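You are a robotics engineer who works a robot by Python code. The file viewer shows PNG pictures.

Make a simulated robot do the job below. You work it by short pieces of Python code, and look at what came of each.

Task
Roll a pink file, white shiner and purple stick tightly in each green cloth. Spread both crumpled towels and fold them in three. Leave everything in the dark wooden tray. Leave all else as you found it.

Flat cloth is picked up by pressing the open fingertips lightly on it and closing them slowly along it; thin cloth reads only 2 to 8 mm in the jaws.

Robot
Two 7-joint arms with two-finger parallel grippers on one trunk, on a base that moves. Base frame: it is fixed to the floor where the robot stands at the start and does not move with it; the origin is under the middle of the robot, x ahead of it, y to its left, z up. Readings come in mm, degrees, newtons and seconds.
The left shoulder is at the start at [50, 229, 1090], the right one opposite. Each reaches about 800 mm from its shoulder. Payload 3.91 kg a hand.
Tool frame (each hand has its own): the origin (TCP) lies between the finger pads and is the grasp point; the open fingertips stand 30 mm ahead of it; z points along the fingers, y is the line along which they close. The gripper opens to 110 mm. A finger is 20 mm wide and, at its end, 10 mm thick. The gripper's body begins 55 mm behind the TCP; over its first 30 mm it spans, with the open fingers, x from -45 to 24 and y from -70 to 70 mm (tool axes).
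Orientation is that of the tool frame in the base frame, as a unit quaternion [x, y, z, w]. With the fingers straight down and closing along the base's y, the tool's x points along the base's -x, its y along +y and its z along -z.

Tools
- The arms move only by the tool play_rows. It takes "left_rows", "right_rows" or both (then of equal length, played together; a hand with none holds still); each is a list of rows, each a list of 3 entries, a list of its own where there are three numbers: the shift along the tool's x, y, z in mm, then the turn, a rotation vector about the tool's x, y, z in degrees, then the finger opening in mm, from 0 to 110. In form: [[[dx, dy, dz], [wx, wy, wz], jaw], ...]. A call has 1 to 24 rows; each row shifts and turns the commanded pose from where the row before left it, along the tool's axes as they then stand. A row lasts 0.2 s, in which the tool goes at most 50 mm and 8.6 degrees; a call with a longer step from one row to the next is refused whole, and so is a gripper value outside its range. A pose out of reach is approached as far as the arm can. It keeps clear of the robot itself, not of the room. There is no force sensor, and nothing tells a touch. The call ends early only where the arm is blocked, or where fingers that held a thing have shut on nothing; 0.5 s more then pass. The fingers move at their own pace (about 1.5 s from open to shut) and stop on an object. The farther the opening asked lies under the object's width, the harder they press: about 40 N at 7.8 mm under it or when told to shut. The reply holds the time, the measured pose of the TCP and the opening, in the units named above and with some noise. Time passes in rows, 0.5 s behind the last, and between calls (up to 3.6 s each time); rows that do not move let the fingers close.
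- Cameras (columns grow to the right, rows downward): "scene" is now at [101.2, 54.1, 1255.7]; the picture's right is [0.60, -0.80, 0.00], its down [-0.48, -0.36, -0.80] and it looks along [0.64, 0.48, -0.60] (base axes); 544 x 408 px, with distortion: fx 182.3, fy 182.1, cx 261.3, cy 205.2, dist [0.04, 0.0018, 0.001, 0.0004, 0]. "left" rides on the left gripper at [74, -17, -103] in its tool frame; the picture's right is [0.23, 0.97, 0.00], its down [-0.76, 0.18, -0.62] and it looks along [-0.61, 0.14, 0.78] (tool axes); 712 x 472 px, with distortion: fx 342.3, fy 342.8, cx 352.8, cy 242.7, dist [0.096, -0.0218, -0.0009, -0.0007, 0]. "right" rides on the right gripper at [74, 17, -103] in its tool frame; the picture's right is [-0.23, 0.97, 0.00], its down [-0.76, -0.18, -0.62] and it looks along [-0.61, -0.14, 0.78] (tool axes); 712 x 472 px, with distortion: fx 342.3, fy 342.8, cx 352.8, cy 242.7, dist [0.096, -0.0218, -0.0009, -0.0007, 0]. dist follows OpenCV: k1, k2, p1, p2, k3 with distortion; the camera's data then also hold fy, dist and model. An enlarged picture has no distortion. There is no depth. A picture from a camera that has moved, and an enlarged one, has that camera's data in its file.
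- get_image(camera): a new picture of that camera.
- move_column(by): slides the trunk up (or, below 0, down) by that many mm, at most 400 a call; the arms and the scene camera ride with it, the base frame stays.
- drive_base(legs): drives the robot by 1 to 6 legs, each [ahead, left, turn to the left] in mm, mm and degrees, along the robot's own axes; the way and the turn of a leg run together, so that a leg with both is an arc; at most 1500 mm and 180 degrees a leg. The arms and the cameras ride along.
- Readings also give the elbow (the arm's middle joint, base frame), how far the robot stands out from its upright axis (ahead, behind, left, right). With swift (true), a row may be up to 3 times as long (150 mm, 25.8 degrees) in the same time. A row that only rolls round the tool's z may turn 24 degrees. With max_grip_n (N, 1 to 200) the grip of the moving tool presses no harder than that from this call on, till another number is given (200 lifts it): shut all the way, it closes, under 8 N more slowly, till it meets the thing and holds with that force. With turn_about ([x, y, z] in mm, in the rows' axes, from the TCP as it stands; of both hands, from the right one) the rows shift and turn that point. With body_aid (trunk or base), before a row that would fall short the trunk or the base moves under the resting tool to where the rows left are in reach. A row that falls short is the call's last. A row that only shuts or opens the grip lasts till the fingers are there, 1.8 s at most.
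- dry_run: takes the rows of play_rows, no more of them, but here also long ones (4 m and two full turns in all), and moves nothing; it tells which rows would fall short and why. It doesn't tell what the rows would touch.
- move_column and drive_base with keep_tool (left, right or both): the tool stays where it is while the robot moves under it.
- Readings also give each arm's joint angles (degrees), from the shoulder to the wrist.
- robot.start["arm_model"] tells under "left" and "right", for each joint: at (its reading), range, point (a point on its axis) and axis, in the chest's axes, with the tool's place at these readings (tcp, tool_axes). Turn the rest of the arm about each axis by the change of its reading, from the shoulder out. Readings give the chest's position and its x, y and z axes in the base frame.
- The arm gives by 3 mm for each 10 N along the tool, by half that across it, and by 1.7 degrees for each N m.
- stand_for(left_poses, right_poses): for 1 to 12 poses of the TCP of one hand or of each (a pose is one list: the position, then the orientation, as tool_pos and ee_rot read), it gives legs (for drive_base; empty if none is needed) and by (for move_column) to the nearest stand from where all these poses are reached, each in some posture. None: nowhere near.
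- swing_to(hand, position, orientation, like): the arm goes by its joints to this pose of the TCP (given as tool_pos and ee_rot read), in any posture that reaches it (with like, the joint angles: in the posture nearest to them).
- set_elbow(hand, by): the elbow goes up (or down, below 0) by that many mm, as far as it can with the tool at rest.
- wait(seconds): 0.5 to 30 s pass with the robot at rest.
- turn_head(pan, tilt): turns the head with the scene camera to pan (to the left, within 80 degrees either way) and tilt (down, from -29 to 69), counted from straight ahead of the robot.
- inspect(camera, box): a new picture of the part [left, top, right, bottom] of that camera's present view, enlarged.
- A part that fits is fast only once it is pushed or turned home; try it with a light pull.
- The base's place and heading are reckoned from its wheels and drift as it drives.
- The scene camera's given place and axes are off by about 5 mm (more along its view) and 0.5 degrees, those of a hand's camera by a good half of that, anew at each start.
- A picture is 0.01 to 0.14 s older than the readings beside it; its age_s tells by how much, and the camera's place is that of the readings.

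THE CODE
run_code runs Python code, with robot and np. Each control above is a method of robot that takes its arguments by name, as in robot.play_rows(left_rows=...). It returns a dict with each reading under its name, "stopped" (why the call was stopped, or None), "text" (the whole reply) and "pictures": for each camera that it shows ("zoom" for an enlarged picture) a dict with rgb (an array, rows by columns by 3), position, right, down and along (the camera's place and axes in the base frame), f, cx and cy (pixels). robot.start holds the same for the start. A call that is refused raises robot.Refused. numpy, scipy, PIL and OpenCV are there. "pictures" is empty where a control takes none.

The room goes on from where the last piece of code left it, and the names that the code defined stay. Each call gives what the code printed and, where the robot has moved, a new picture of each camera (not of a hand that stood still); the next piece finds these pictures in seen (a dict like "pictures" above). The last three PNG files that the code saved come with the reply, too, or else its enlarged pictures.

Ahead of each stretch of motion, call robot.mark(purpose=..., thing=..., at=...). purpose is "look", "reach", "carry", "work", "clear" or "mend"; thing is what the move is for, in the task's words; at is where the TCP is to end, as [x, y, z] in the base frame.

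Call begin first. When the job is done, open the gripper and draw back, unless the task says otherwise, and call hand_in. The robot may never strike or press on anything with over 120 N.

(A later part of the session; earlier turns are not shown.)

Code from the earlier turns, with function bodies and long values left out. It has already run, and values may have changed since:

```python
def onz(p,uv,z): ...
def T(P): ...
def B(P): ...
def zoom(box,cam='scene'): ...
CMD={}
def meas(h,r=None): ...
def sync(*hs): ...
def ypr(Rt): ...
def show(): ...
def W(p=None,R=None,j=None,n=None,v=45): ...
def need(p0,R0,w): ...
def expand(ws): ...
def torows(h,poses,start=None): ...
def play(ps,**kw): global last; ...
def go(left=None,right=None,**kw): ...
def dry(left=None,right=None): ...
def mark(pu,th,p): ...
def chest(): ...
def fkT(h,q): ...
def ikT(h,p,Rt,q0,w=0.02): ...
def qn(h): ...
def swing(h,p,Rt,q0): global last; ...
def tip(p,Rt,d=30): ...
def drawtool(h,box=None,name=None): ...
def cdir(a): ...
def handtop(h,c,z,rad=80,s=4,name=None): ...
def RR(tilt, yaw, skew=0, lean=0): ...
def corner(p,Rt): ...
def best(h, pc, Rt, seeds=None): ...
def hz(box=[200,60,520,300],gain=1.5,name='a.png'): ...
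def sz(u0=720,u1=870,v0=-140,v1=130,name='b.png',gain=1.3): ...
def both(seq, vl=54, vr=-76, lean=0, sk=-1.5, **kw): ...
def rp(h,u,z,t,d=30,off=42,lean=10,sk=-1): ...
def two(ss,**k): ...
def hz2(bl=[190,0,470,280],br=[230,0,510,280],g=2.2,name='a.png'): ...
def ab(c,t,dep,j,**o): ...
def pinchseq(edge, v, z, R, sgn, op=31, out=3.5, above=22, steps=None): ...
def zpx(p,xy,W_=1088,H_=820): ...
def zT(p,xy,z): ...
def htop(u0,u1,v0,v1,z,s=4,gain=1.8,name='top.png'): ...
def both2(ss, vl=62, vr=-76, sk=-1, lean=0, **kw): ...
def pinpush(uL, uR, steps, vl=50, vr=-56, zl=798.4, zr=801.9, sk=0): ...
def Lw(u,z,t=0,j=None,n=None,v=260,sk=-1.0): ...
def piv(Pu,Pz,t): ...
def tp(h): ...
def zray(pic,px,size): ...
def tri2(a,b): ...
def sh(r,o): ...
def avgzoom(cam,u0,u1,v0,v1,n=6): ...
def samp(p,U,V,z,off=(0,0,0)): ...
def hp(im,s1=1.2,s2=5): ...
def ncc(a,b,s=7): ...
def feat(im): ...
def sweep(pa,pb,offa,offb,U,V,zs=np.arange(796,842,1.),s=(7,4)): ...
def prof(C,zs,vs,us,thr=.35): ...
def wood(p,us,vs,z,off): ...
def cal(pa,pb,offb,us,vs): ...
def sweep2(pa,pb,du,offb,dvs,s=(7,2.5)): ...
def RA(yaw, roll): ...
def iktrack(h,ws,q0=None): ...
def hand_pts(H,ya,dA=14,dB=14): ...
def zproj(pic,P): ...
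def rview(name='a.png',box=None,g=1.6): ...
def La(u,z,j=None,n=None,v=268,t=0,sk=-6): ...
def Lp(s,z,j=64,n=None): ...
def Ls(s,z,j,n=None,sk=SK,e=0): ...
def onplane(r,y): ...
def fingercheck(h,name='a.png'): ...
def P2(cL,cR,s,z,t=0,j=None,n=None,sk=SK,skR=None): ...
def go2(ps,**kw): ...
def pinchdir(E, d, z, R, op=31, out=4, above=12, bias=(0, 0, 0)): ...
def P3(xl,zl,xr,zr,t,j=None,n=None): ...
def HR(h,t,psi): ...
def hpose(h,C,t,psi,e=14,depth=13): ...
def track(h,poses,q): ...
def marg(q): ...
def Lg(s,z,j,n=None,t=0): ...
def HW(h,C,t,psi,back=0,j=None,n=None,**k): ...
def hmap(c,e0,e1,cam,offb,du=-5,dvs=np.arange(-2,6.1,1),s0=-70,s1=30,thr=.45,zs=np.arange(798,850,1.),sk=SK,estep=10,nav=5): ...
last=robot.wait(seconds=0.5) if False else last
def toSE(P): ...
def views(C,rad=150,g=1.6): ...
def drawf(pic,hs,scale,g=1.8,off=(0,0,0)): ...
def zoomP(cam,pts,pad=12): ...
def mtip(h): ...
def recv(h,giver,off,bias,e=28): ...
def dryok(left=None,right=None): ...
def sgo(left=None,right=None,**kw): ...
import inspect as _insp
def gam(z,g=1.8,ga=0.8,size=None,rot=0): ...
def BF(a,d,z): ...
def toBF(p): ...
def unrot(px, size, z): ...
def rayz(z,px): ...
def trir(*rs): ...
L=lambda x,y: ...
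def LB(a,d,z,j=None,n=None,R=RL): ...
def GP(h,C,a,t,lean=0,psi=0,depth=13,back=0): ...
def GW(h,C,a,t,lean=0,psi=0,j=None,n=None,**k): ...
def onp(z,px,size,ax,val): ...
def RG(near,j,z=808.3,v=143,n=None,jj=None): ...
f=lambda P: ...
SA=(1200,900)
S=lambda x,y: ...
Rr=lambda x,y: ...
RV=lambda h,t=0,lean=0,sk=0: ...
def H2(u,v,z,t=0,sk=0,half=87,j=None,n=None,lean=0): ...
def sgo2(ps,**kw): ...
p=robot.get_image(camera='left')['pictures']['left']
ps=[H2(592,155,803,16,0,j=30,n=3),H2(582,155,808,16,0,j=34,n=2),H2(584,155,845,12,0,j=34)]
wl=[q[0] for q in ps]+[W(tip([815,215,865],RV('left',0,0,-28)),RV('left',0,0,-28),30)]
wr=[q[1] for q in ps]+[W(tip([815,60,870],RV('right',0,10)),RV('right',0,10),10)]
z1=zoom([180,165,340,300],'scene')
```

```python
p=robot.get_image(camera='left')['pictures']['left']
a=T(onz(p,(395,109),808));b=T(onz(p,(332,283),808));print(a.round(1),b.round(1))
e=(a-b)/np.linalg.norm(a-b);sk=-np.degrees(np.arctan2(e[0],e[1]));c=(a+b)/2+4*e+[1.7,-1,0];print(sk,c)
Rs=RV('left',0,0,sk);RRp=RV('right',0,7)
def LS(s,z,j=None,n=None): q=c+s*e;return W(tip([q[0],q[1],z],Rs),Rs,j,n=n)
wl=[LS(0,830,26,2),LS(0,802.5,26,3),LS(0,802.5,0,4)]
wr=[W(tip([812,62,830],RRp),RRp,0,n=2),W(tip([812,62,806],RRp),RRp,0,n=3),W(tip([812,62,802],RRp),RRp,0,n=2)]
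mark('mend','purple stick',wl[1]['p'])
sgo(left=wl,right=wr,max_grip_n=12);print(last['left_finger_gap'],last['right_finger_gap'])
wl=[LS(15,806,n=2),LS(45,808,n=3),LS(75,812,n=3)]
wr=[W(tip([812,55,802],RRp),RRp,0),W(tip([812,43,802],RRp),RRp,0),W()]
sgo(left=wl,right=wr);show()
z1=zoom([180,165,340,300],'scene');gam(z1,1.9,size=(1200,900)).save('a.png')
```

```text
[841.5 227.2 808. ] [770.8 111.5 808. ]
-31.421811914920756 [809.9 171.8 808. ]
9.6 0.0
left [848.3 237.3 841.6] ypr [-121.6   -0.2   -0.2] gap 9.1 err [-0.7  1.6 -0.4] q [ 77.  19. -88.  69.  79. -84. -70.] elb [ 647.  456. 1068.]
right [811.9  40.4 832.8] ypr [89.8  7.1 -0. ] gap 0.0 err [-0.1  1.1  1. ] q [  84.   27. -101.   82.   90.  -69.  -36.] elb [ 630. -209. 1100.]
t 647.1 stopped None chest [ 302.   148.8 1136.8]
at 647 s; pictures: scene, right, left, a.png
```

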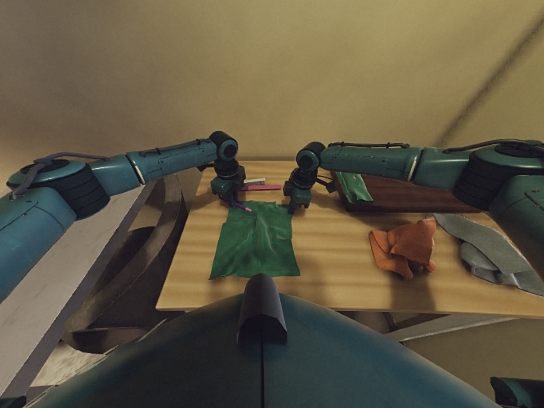

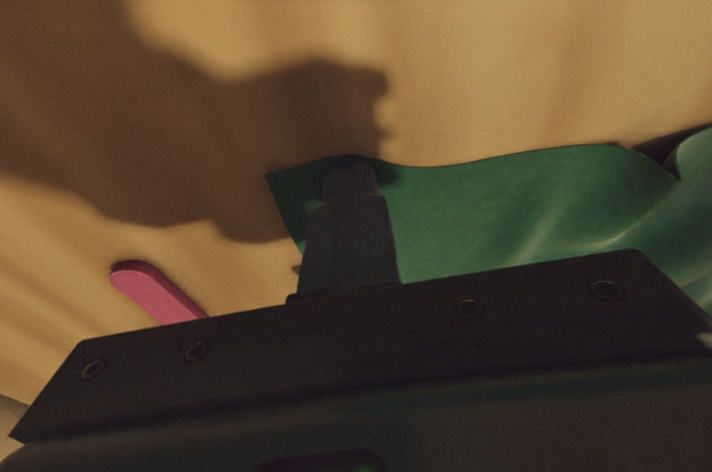

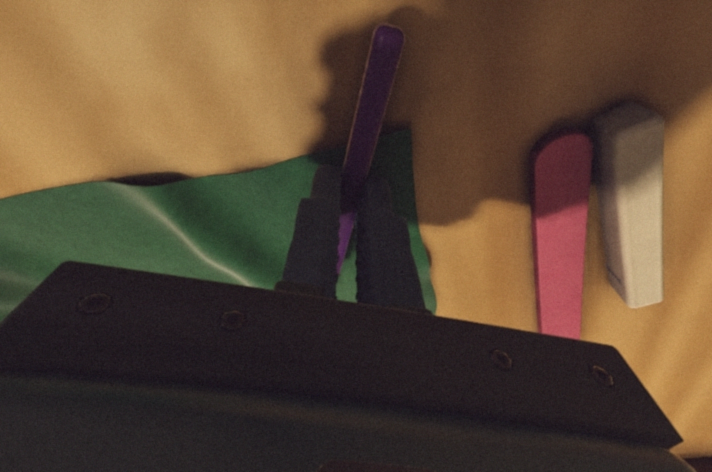

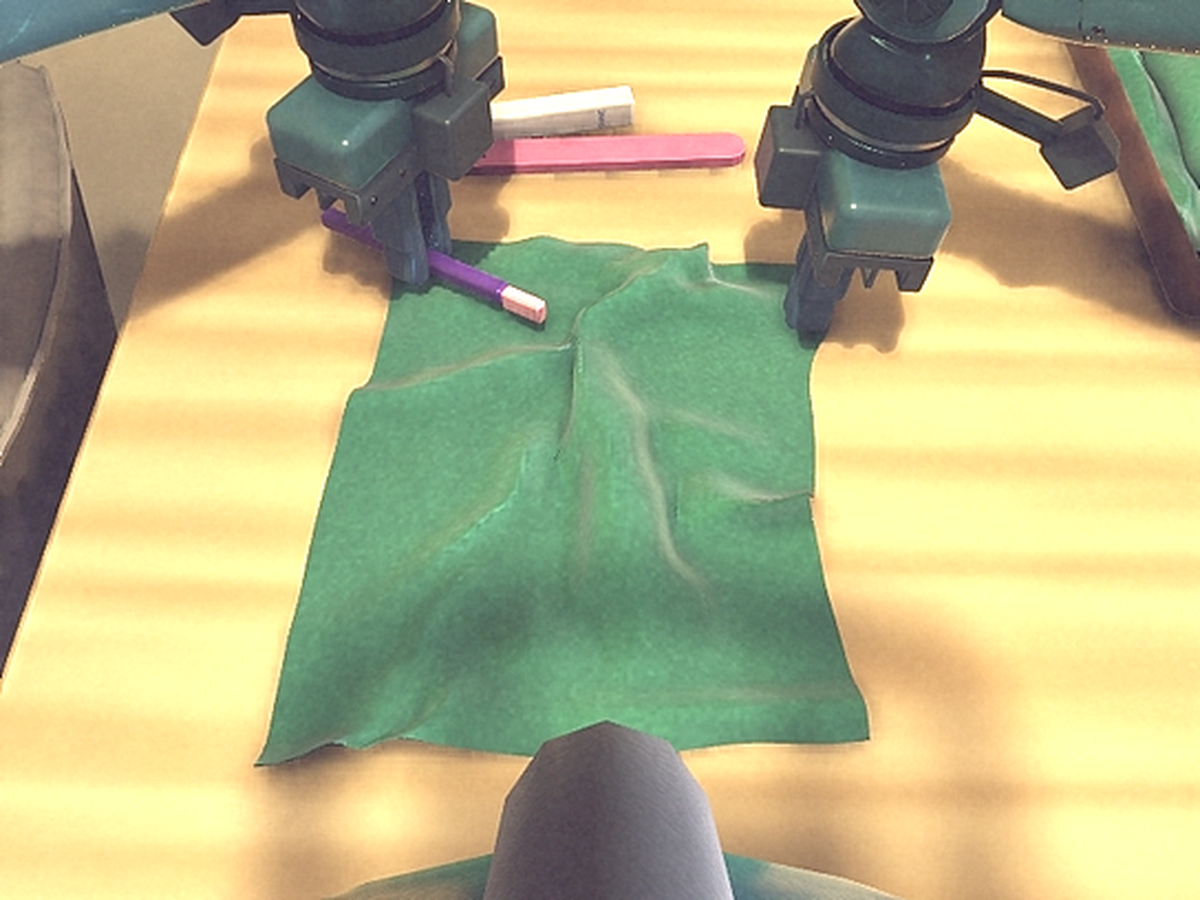

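```python
for nm,px,zz in(('L0',(392,290),801),('L1',(378,345),801),('R',(820,345),801)): print(nm,onp(z1,px,SA,2,zz).round())
Rs=RV('left',0,0,-8)
wl=[W(tip([832,238,814],Rs),Rs,n=2),W(tip([826,238,799.6],Rs),Rs,n=3),W(tip([826,266,799.6],Rs),Rs,n=4),W(tip([826,266,812],Rs),Rs,n=1),W(tip([800,250,850],RV('left')),RV('left'))]
Rf=RV('right',12,0,2)
wr=[W(),W(),W(tip([812,38,802],RRp),RRp,0),W(tip([812,38,814],RRp),RRp,0),W(tip([860,60,865],Rf),Rf,40)]
mark('work','green cloth',wl[2]['p'])
sgo(left=wl,right=wr);show()
z1=zoom([180,165,340,300],'scene');gam(z1,1.9,size=(1200,900)).save('a.png')
```

```text
L0 [837. 256. 801.]
L1 [800. 259. 801.]
R [797.  37. 801.]
left [799.4 251.  879.5] ypr [-90.    0.1  -0.1] gap 9.1 err [-0.6  1.  -0.5] q [ 78.  28. -85.  88.  79. -89. -30.] elb [ 633.  501. 1078.]
right [854.1  60.9 894.5] ypr [ 91.9   0.2 -11.7] gap 40.0 err [0.3 1.1 0.2] q [  91.   22. -101.   81.   82.  -73.  -31.] elb [ 644. -181. 1136.]
t 650.4 stopped None chest [ 302.2  148.9 1135.8]
at 650 s; pictures: scene, right, left, a.png
```

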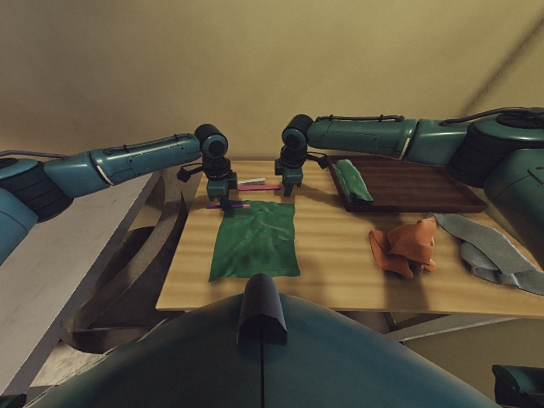

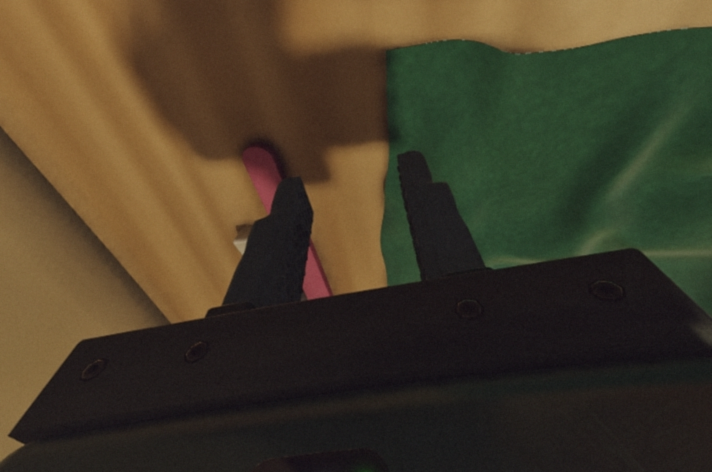

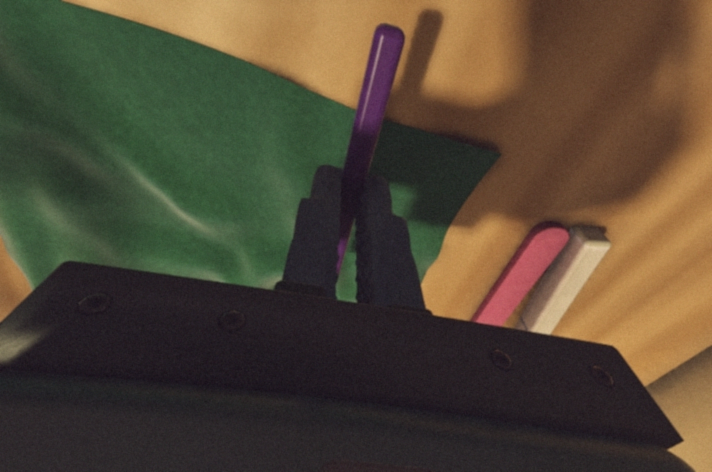

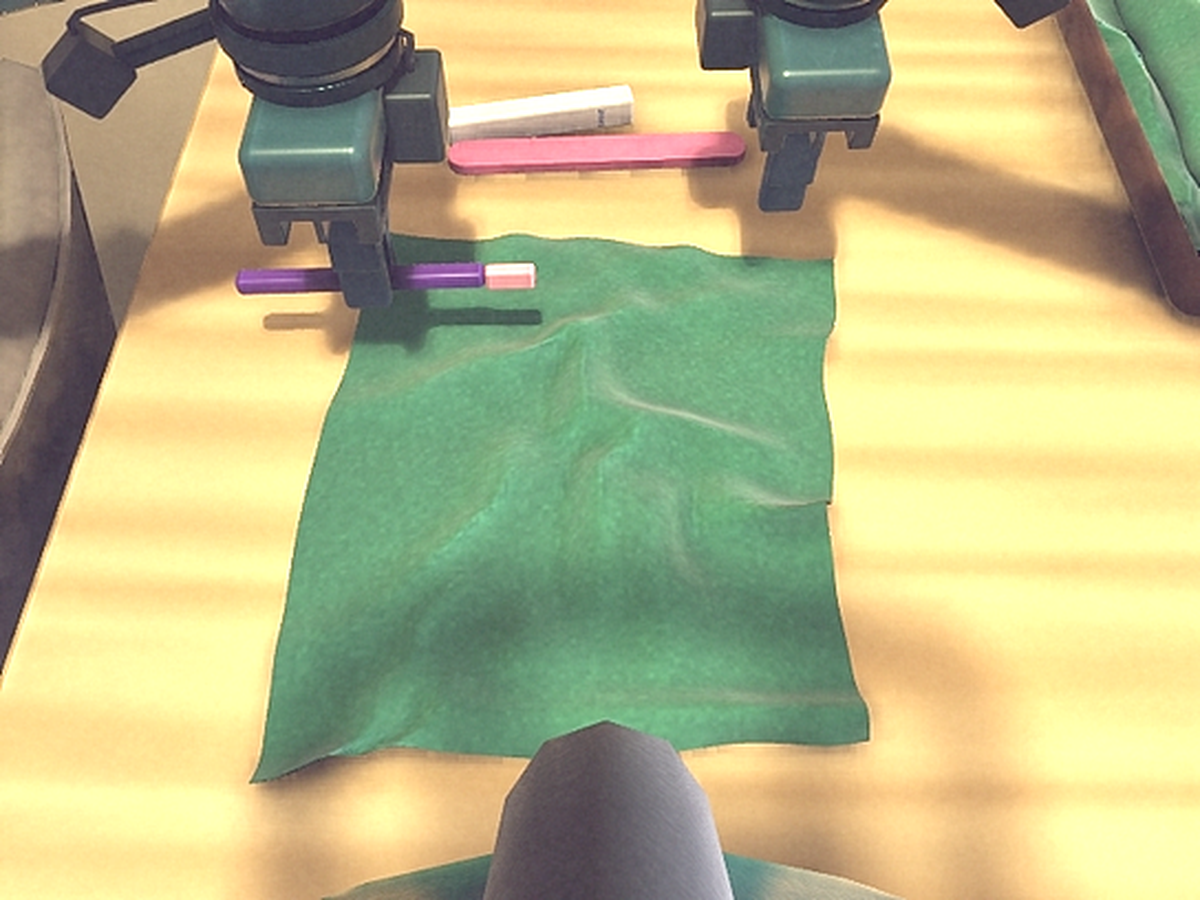

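```python
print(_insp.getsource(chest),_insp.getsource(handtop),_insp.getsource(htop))
robot.mark(purpose='reach',thing='pink file',at=[float(x) for x in B([900,15,895])])
last=robot.drive_base(legs=[[40,-45,0]]);sync();show()
z1=zoom([170,165,320,300],'scene');gam(z1,1.9,size=(1200,900)).save('a.png')
```

```text
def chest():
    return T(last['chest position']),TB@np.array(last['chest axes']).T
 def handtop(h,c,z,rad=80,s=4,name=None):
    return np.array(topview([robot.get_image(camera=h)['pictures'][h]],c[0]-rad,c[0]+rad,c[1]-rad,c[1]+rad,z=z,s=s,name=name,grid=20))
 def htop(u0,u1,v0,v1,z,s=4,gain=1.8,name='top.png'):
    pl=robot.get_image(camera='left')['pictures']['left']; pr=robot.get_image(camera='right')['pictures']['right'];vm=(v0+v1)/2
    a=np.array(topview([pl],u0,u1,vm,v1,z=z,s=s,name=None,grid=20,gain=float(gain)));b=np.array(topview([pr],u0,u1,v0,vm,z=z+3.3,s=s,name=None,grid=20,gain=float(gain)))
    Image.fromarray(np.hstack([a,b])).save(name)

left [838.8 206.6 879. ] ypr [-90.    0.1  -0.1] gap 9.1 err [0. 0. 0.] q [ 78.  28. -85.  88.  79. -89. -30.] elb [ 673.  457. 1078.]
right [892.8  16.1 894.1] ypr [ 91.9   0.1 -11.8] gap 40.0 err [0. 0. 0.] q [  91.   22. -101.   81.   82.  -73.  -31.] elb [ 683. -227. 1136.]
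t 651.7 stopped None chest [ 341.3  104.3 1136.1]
at 652 s; pictures: scene, right, left, a.png
```

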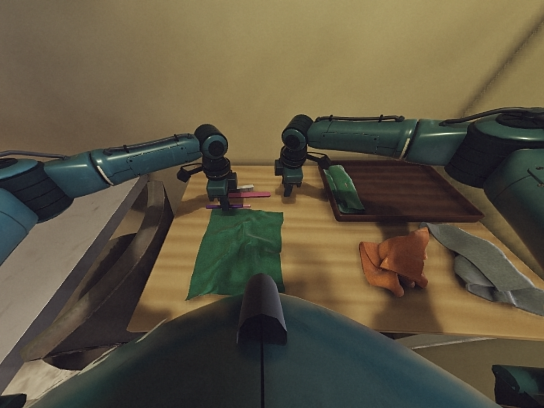

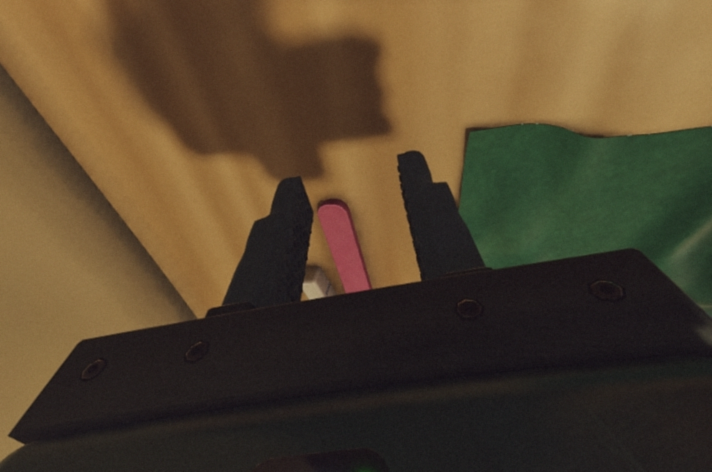

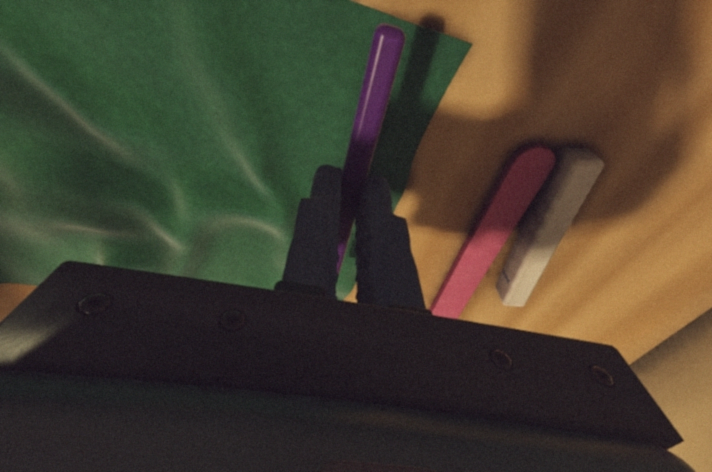

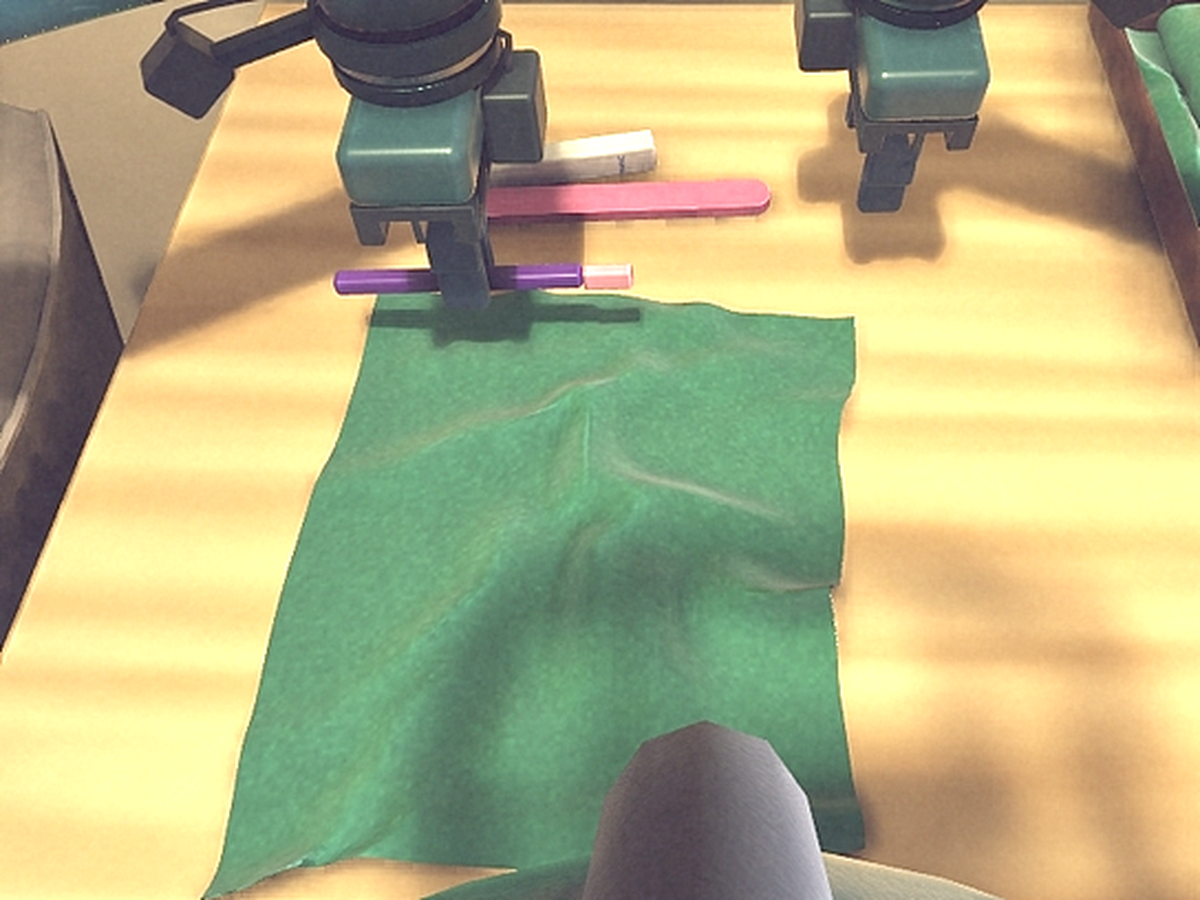

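```python
pl=seen['left'];pr=seen['right']
def LP(px,z,p=None): return (T(onz(p or pl,px,z))+[2,0,0]).round(1)
def RP(px,z,p=None): return T(onz(p or pr,px,z)).round(1)
print('L: corner',LP((472,43),800),'edge',LP((418,160),801),LP((400,198),801),LP((353,290),801))
print('L: file end',LP((541,147),805),'file mid',LP((447,314),805),'shiner',LP((585,152),813),LP((516,292),813))
print('R: corner',RP((467,128),803),'edge',RP((460,200),804),'file',RP((331,200),809),RP((357,289),809))
for nm,px,zz in(('FL',(378,294),801),('e1',(600,293),803),('e2',(700,304),803),('FR',(853,318),801),('fileR',(770,196),806),('fileM',(560,200),806),('shR',(655,140),814),('Le',(325,470),801),('Re',(838,470),801)):
    print(nm,onp(z1,px,SA,2,zz).round())
```

```text
L: corner [883.1 264.9 800. ] edge [878.7 207.8 801. ] [876.6 182.3 801. ] [866.9  98.1 801. ]
L: file end [937.2 229.7 805. ] file mid [942.8  93.3 805. ] shiner [954.3 234.1 813. ] [973.7 134.9 813. ]
R: corner [849.5  21.5 803. ] edge [852.7  65.9 804. ] file [933.5  56.9 809. ] [932.7 143.3 809. ]
FL [873. 269. 801.]
e1 [870. 153. 803.]
e2 [862. 101. 803.]
FR [853.  23. 801.]
fileR [938.  62. 806.]
fileM [937. 178. 806.]
shR [976. 126. 814.]
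Le [765. 275. 801.]
Re [762.  39. 801.]
at 652 s; pictures: none, as the robot has not moved
```

```python
zs=mtip('left')[2]+4
print(onp(z1,(335,283),SA,2,zs).round(),onp(z1,(633,277),SA,2,zs).round(),LP((388,26),zs),mtip('left').round(1))
off=(LP((388,26),zs)[1]-69)-mtip('left')[1];print(off)
SKc=-6;ec=np.array([-np.sin(np.radians(SKc)),np.cos(np.radians(SKc)),0]);dc=np.array([np.cos(np.radians(SKc)),np.sin(np.radians(SKc)),0])
Sc=np.array([779.5,152.5,0]);Rs=RV('left',0,0,SKc)
def LS(z,j=None,n=None,q=Sc-off*ec): return W(tip([q[0],q[1],z],Rs),Rs,j,n=n)
Rf=RV('right',3,8,2)
def RF(z,j=None,n=None,v=138): return W(tip([932.6,v,z],Rf),Rf,j,n=n)
wl=[LS(825,n=3),LS(802.2,n=3),LS(802.2,20,2),LS(845,24,2)]
wr=[W(tip([925,60,850],Rf),Rf,32),W(tip([931,85,835],Rf),Rf,30),W(),W()]
mark('carry','purple stick',wl[1]['p'])
sgo(left=wl,right=wr);show()
z1=zoom([190,175,290,260],'scene');gam(z1,1.9,size=(1200,900)).save('a.png')
```

```text
[835. 272. 853.] [837. 133. 853.] [838.7 268.4 853. ] [838.7 206.5 849. ]
-7.131322884563957
left [780.2 159.4 875.2] ypr [-95.9  -0.1   0.1] gap 23.9 err [-0.  -0.2  0.2] q [ 76.  25. -85.  98.  77. -91. -22.] elb [ 677.  442. 1067.]
right [929.5  81.1 865.4] ypr [92.5  7.9 -3.1] gap 30.9 err [-0.1  0.3  0.7] q [ 83.   6. -95.  51.  92. -74. -48.] elb [ 697. -141. 1098.]
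t 654.2 stopped None chest [ 341.3  104.2 1136.1]
at 654 s; pictures: scene, right, left, a.png
```

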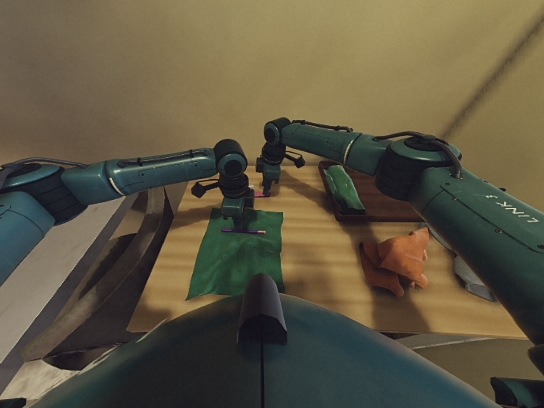

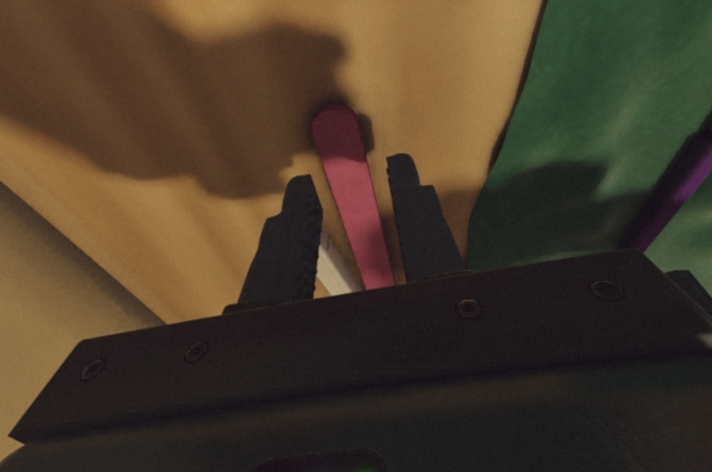

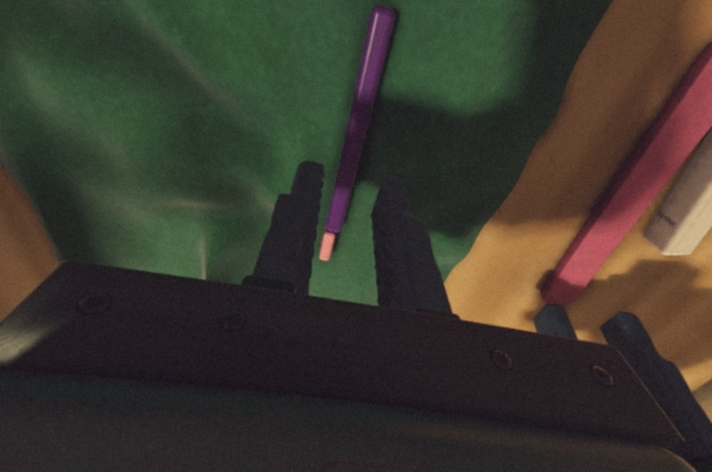

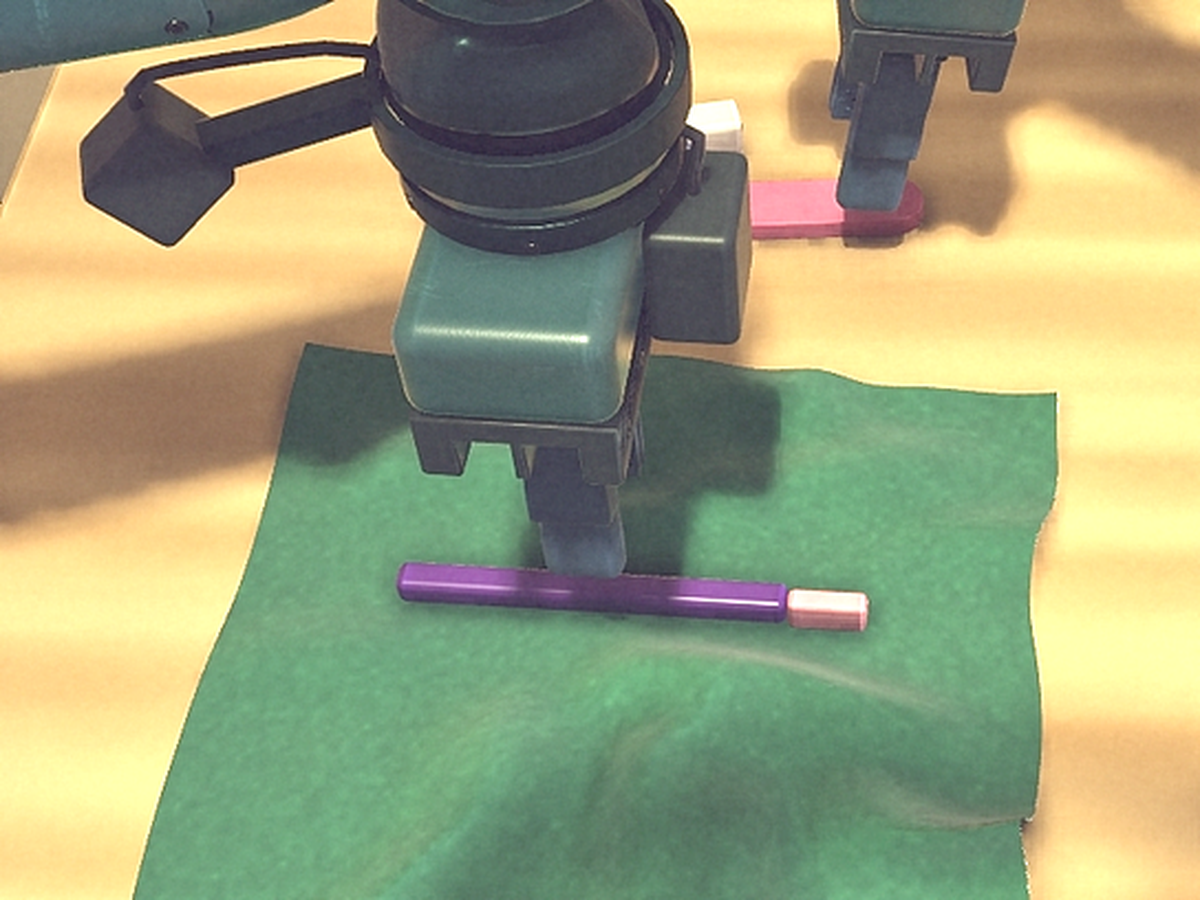

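```python
pr=seen['right'];pl=seen['left']
a=RP((335,122),809.5);b=RP((377,287),809.5);print(a,b,'stick',LP((384,9),808),LP((325,258),808))
k=(b[0]-a[0])/(b[1]-a[1]);uf=a[0]+k*(139-a[1]);skf=-np.degrees(np.arctan(k));print(uf,skf)
Rf=RV('right',3,8,skf)
def RF(z,j=None,n=None,v=139): return W(tip([uf,v,z],Rf),Rf,j,n=n)
Rh=RV('left',5,12,9)
wl=[W(tip([830,240,870],RV('left',3,8)),RV('left',3,8),34),W(tip([900,285,865],Rh),Rh,38),W(),W(),W(tip([955,235,850],Rh),Rh,38)]
wr=[RF(832,30,v=125),RF(812,30,2),RF(805.3,30,2),RF(805.3,10,4),W(tip([880,40,850],RV('right',2,5,0)),RV('right',2,5,0),10)]
mark('reach','pink file',wr[2]['p'])
sgo(left=wl[:4],right=wr[:4],max_grip_n=12);print(last['right_finger_gap'])
mark('carry','pink file',wr[4]['p'])
sgo(left=[W(),wl[4]],right=[RF(830,n=2,v=130),wr[4]]);show()
```

```text
[935.9  67.2 809.5] [934.7 195.4 809.5] stick [787.7 221.3 808. ] [773.9  86.8 808. ]
935.2279251170047 0.5362942862440044
10.4
left [951.5 240.7 880.1] ypr [-82.1  12.    5. ] gap 38.0 err [ 0.  -0.1  0.9] q [ 76.  25. -78.  62.  81. -78. -45.] elb [ 678.  442. 1072.]
right [878.9  37.9 880.7] ypr [90.3  4.9 -2.2] gap 10.4 err [-0.1  0.5  0.8] q [ 87.  19. -98.  75.  90. -76. -35.] elb [ 687. -211. 1117.]
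t 659.9 stopped None chest [ 341.3  104.4 1135.6]
at 660 s; pictures: scene, right, left
```

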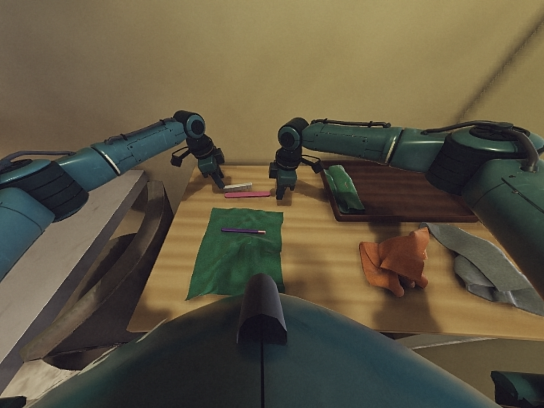

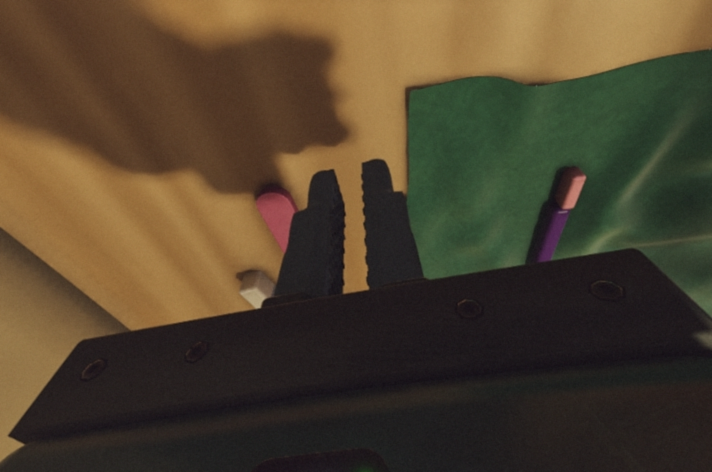

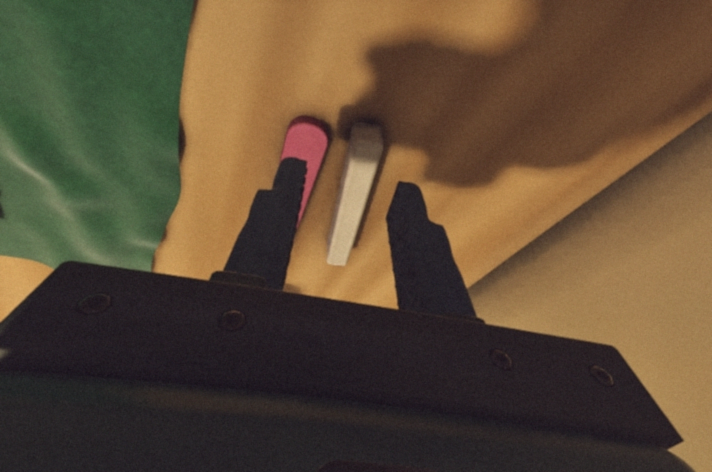

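```python
z2=zoom([260,100,430,280],'left');gam(z2,2.2,size=(1200,1000)).save('b.png')
z1=zoom([205,170,295,215],'scene');gam(z1,1.3,size=(1200,900)).save('a.png');print(z1['rgb'].shape,z2['rgb'].shape)
```

```text
(410, 544, 3) (475, 712, 3)
at 660 s; pictures: b.png, a.png
```

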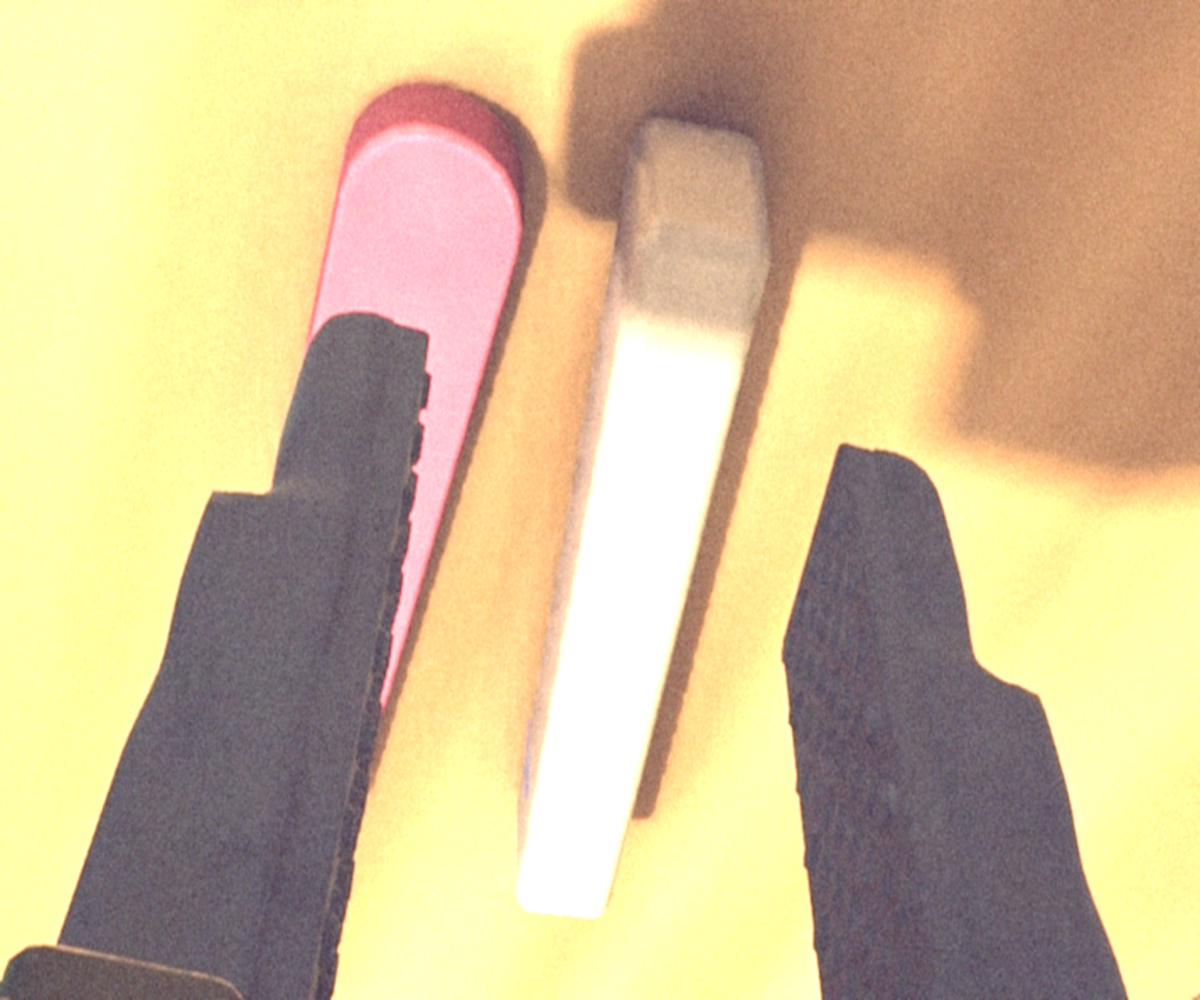

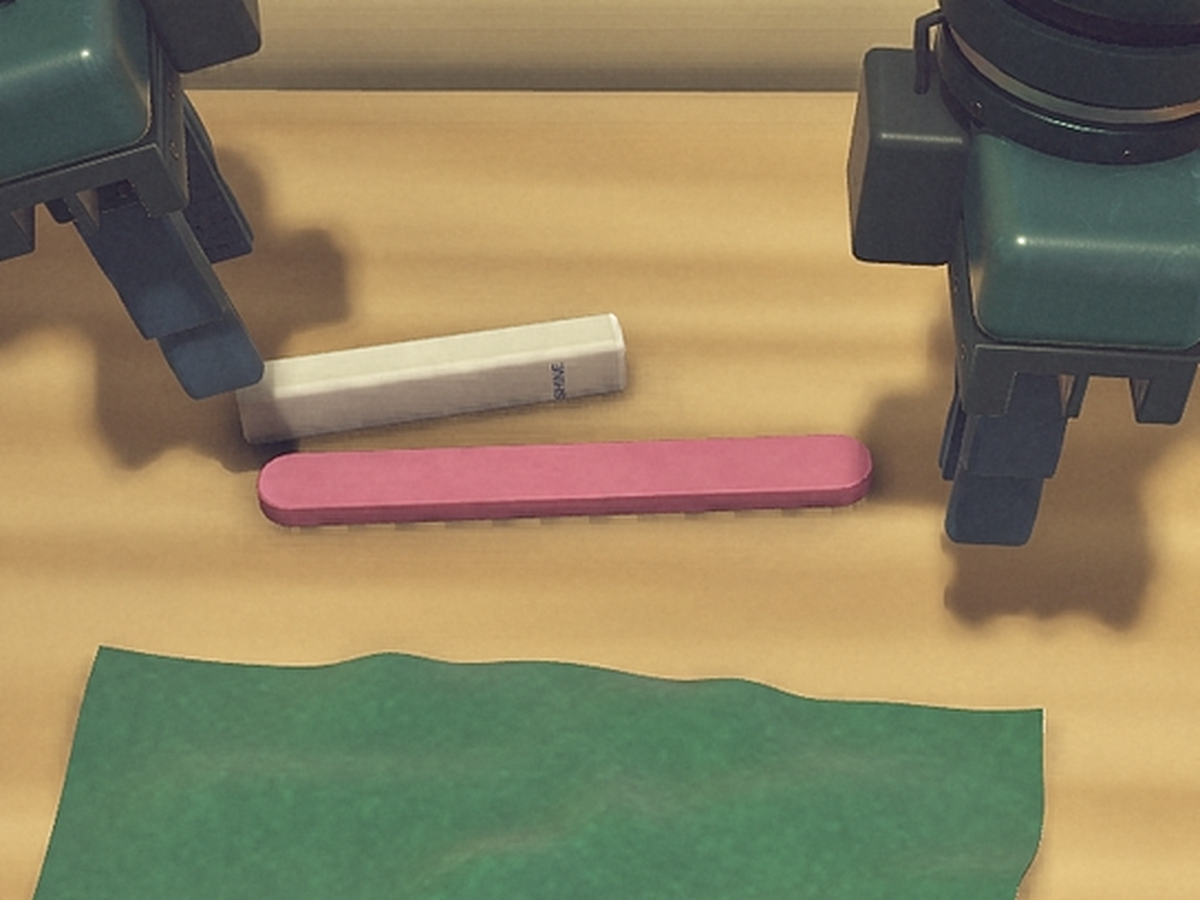

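```python
S2=(1200,1000)
q=[onp(z2,p,S2,2,818)+[2,0,0] for p in((632,245),(765,258),(520,910),(603,917))];print(np.round(q,1))
print(trir(zray(z2,(562,913),S2),zray(z1,(617,330),SA)))
a=(q[0]+q[1])/2;b=(q[2]+q[3])/2;e=(a-b)/np.linalg.norm(a-b);skh=-np.degrees(np.arctan2(e[0],e[1]));ch=(a+b)/2;print(ch,skh,np.linalg.norm(a-b))
Rh=RV('left',2,8,skh)
def LH(z,j=None,n=None,c=ch): return W(tip([c[0],c[1],z],Rh),Rh,j,n=n)
wl=[LH(835,30,2),LH(808.5,30,3),LH(808.5,0,5)]
mark('reach','white shiner',wl[1]['p'])
sgo(left=wl,max_grip_n=10);show()
```

```text
[[958.9 235.7 818. ]
 [973.4 239.6 818. ]
 [979.7 134.7 818. ]
 [993.  137.6 818. ]]
(array([985.3, 134.6, 817.3]), [0.6, 0.6])
[976.3 186.9 818. ] 11.241596788079477 103.53514934198688
left [974.1 191.  839. ] ypr [-79.2   7.9   1.9] gap 15.6 err [-0.3  0.2  0.8] q [ 76.   7. -79.  37.  79. -78. -50.] elb [ 696.  347. 1063.]
right [878.8  37.9 880.2] ypr [90.3  4.9 -2.2] gap 10.4 err [-0.2  0.5  0.3] q [ 87.  19. -98.  75.  90. -76. -35.] elb [ 686. -211. 1117.]
t 663.1 stopped None chest [ 341.3  104.2 1135.6]
at 663 s; pictures: scene, left
```

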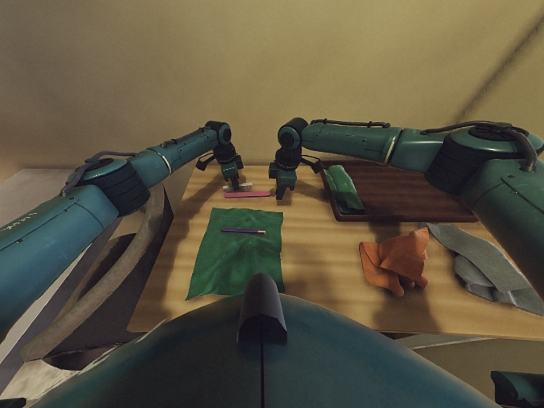

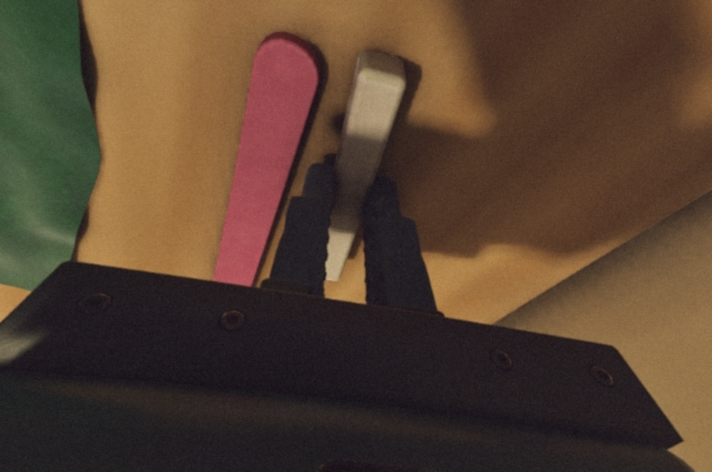

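```python
Rh=RV('left',0,8,SKc);S0=np.array([780.8,154,0])
def LH(s,z,j=None,n=None): q=S0+s*dc;return W(tip([q[0],q[1],z],Rh),Rh,j,n=n)
Rf=RV('right',0,6,1.5)
wl=[W(tip([968,186,835],CMD['left'][1]),CMD['left'][1],n=2),LH(30,842),LH(17,820,n=2),LH(16,812.6,n=2),LH(-4.5,812.6,n=4),LH(-4.5,811.8,24,2),LH(-4.5,822,26,1),W(tip([790,235,870],Rh),Rh,32)]
wr=[W(),W(j=34),W(),W(),W(tip([915,70,845],Rf),Rf,34),W(tip([924,90,832],Rf),Rf,34),W(),W()]
mark('carry','white shiner',wl[5]['p'])
sgo(left=wl,right=wr);show()
z1=zoom([190,175,290,260],'scene');gam(z1,1.6,size=(1200,900)).save('a.png')
```

```text
left [790.6 239.3 900.3] ypr [-95.8   8.    0. ] gap 31.7 err [0.2 0.1 0.6] q [ 75.  42. -80. 104.  84. -86. -34.] elb [ 634.  520. 1077.]
right [924.   86.2 862.2] ypr [91.7  5.9 -0.1] gap 34.3 err [-0.  -0.7  0.4] q [ 83.   3. -95.  47.  93. -77. -48.] elb [ 696. -125. 1096.]
t 667.6 stopped None chest [ 341.4  104.1 1135.4]
at 668 s; pictures: scene, right, left, a.png
```

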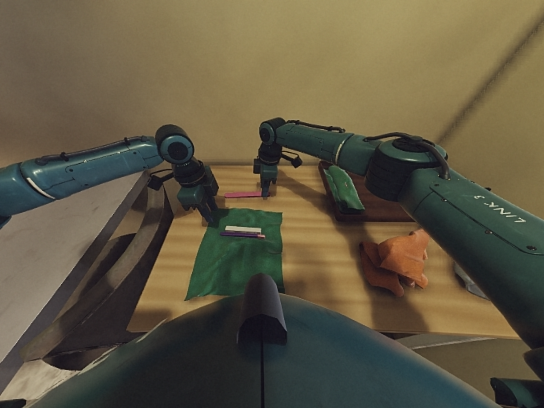

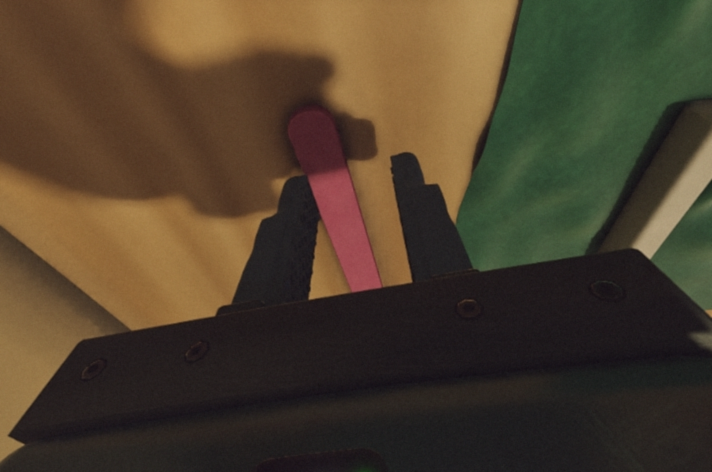

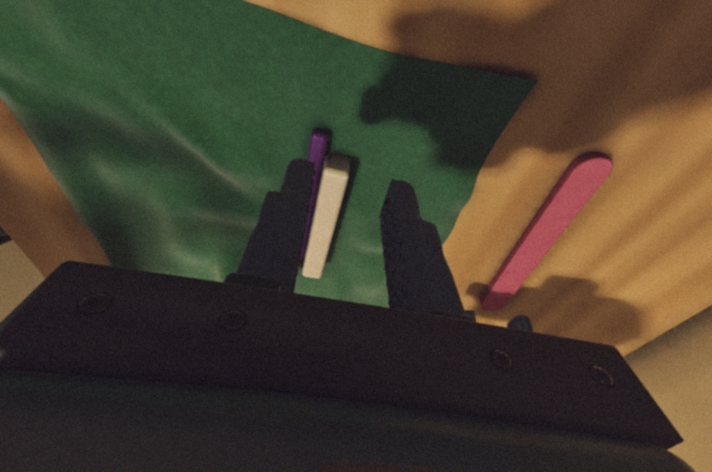

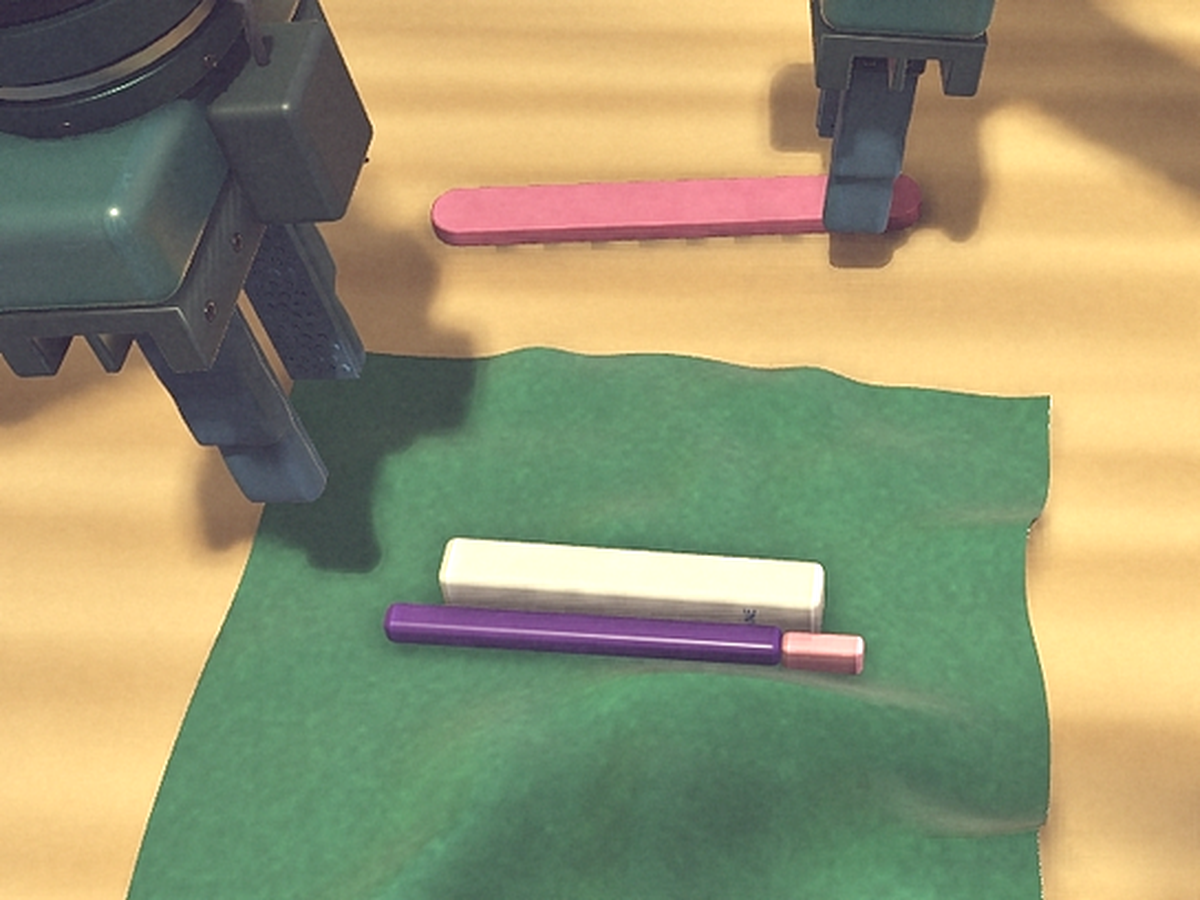

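```python
pr=seen['right'];pl=seen['left']
a=RP((311,126),807);b=RP((367,290),807);print(a,b,'stick',LP((321,133),808),'shiner',LP((337,163),820),LP((312,275),820))
k=(b[0]-a[0])/(b[1]-a[1]);vf=a[1]+76;uf=a[0]+k*76;skf=-np.degrees(np.arctan(k));print(uf,vf,skf)
Rf=RV('right',0,6,skf)
def RF(z,j=None,n=None,v=vf): return W(tip([uf,v,z],Rf),Rf,j,n=n)
wr=[RF(826,34,v=vf-10),RF(808,34,2),RF(800.8,34,2),RF(800.8,0,5)]
mark('reach','pink file',wr[2]['p'])
sgo(right=wr,max_grip_n=10);show()
```

```text
[938.7  69.8 807. ] [934.4 194.2 807. ] stick [774.1 226.  808. ] shiner [785.  215.6 820. ] [774.8 108.8 820. ]
936.0729903536977 145.8 1.979692928297883
left [790.3 238.9 900.2] ypr [-95.7   7.8   0.1] gap 31.7 err [-0.2 -0.2  0.5] q [ 75.  41. -80. 104.  84. -86. -34.] elb [ 635.  520. 1077.]
right [934.6 142.3 833. ] ypr [92.1  5.9 -0.1] gap 21.3 err [-1.6 -0.4  2.4] q [ 79. -20. -98.  10.  98. -76. -64.] elb [ 669.   -5. 1078.]
t 671.4 stopped None chest [ 340.9  104.1 1136.1]
at 671 s; pictures: scene, right
```

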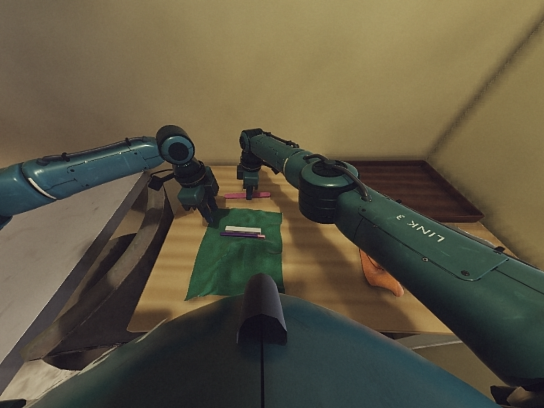

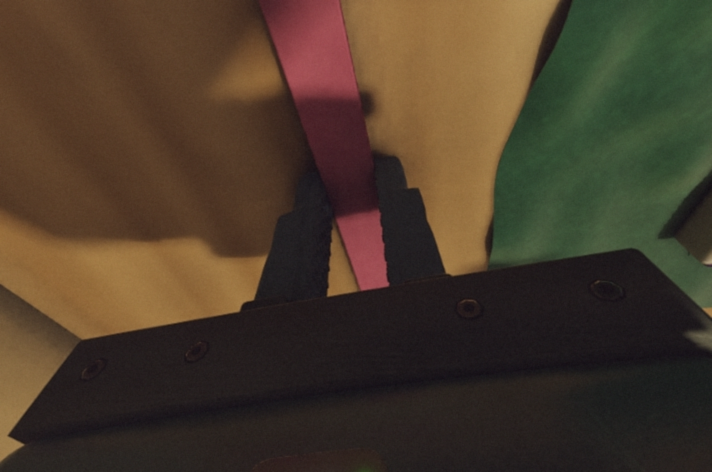

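```python
Rp_=RV('right',42,6,SKc);Nf=np.array([772.3-5,162,0])-6*ec   # shiner's near face, right frame
def RPl(s,z,j=None,n=None,R=Rp_): q=Nf+s*dc;return W(tip([q[0],q[1],z],R),R,j,n=n)
wr=[W(tip([922,145,835],RV('right',5,6,1)),RV('right',5,6,1),n=2),W(tip([840,150,858],RV('right',24,6,-3)),RV('right',24,6,-3)),RPl(-12,842)]
RL0=RV('left',0,6,SKc)
wl=[W(tip([810,290,885],RL0),RL0,32),W(tip([850,285,870],RL0),RL0,32),W()]
mark('carry','pink file',RPl(-10.3,821)['p'])
sgo(left=wl,right=wr);show()
z3=zoom([230,0,480,300],'right');gam(z3,2.5,size=(1100,1000)).save('c.png')
```

```text
left [849.9 287.9 900.1] ypr [-96.1   5.8  -0.3] gap 31.7 err [-0.4 -0.3  0.3] q [ 77.  41. -79.  89.  84. -88. -48.] elb [ 638.  518. 1082.]
right [734.2 155.2 863.9] ypr [ 88.1   4.5 -42.6] gap 21.3 err [-0.4 -1.1 -0.3] q [  93.   -2. -118.  112.   42.  -83.   41.] elb [ 698. -100. 1144.]
t 673.6 stopped None chest [ 341.2  104.1 1135.3]
at 674 s; pictures: scene, right, left, c.png
```

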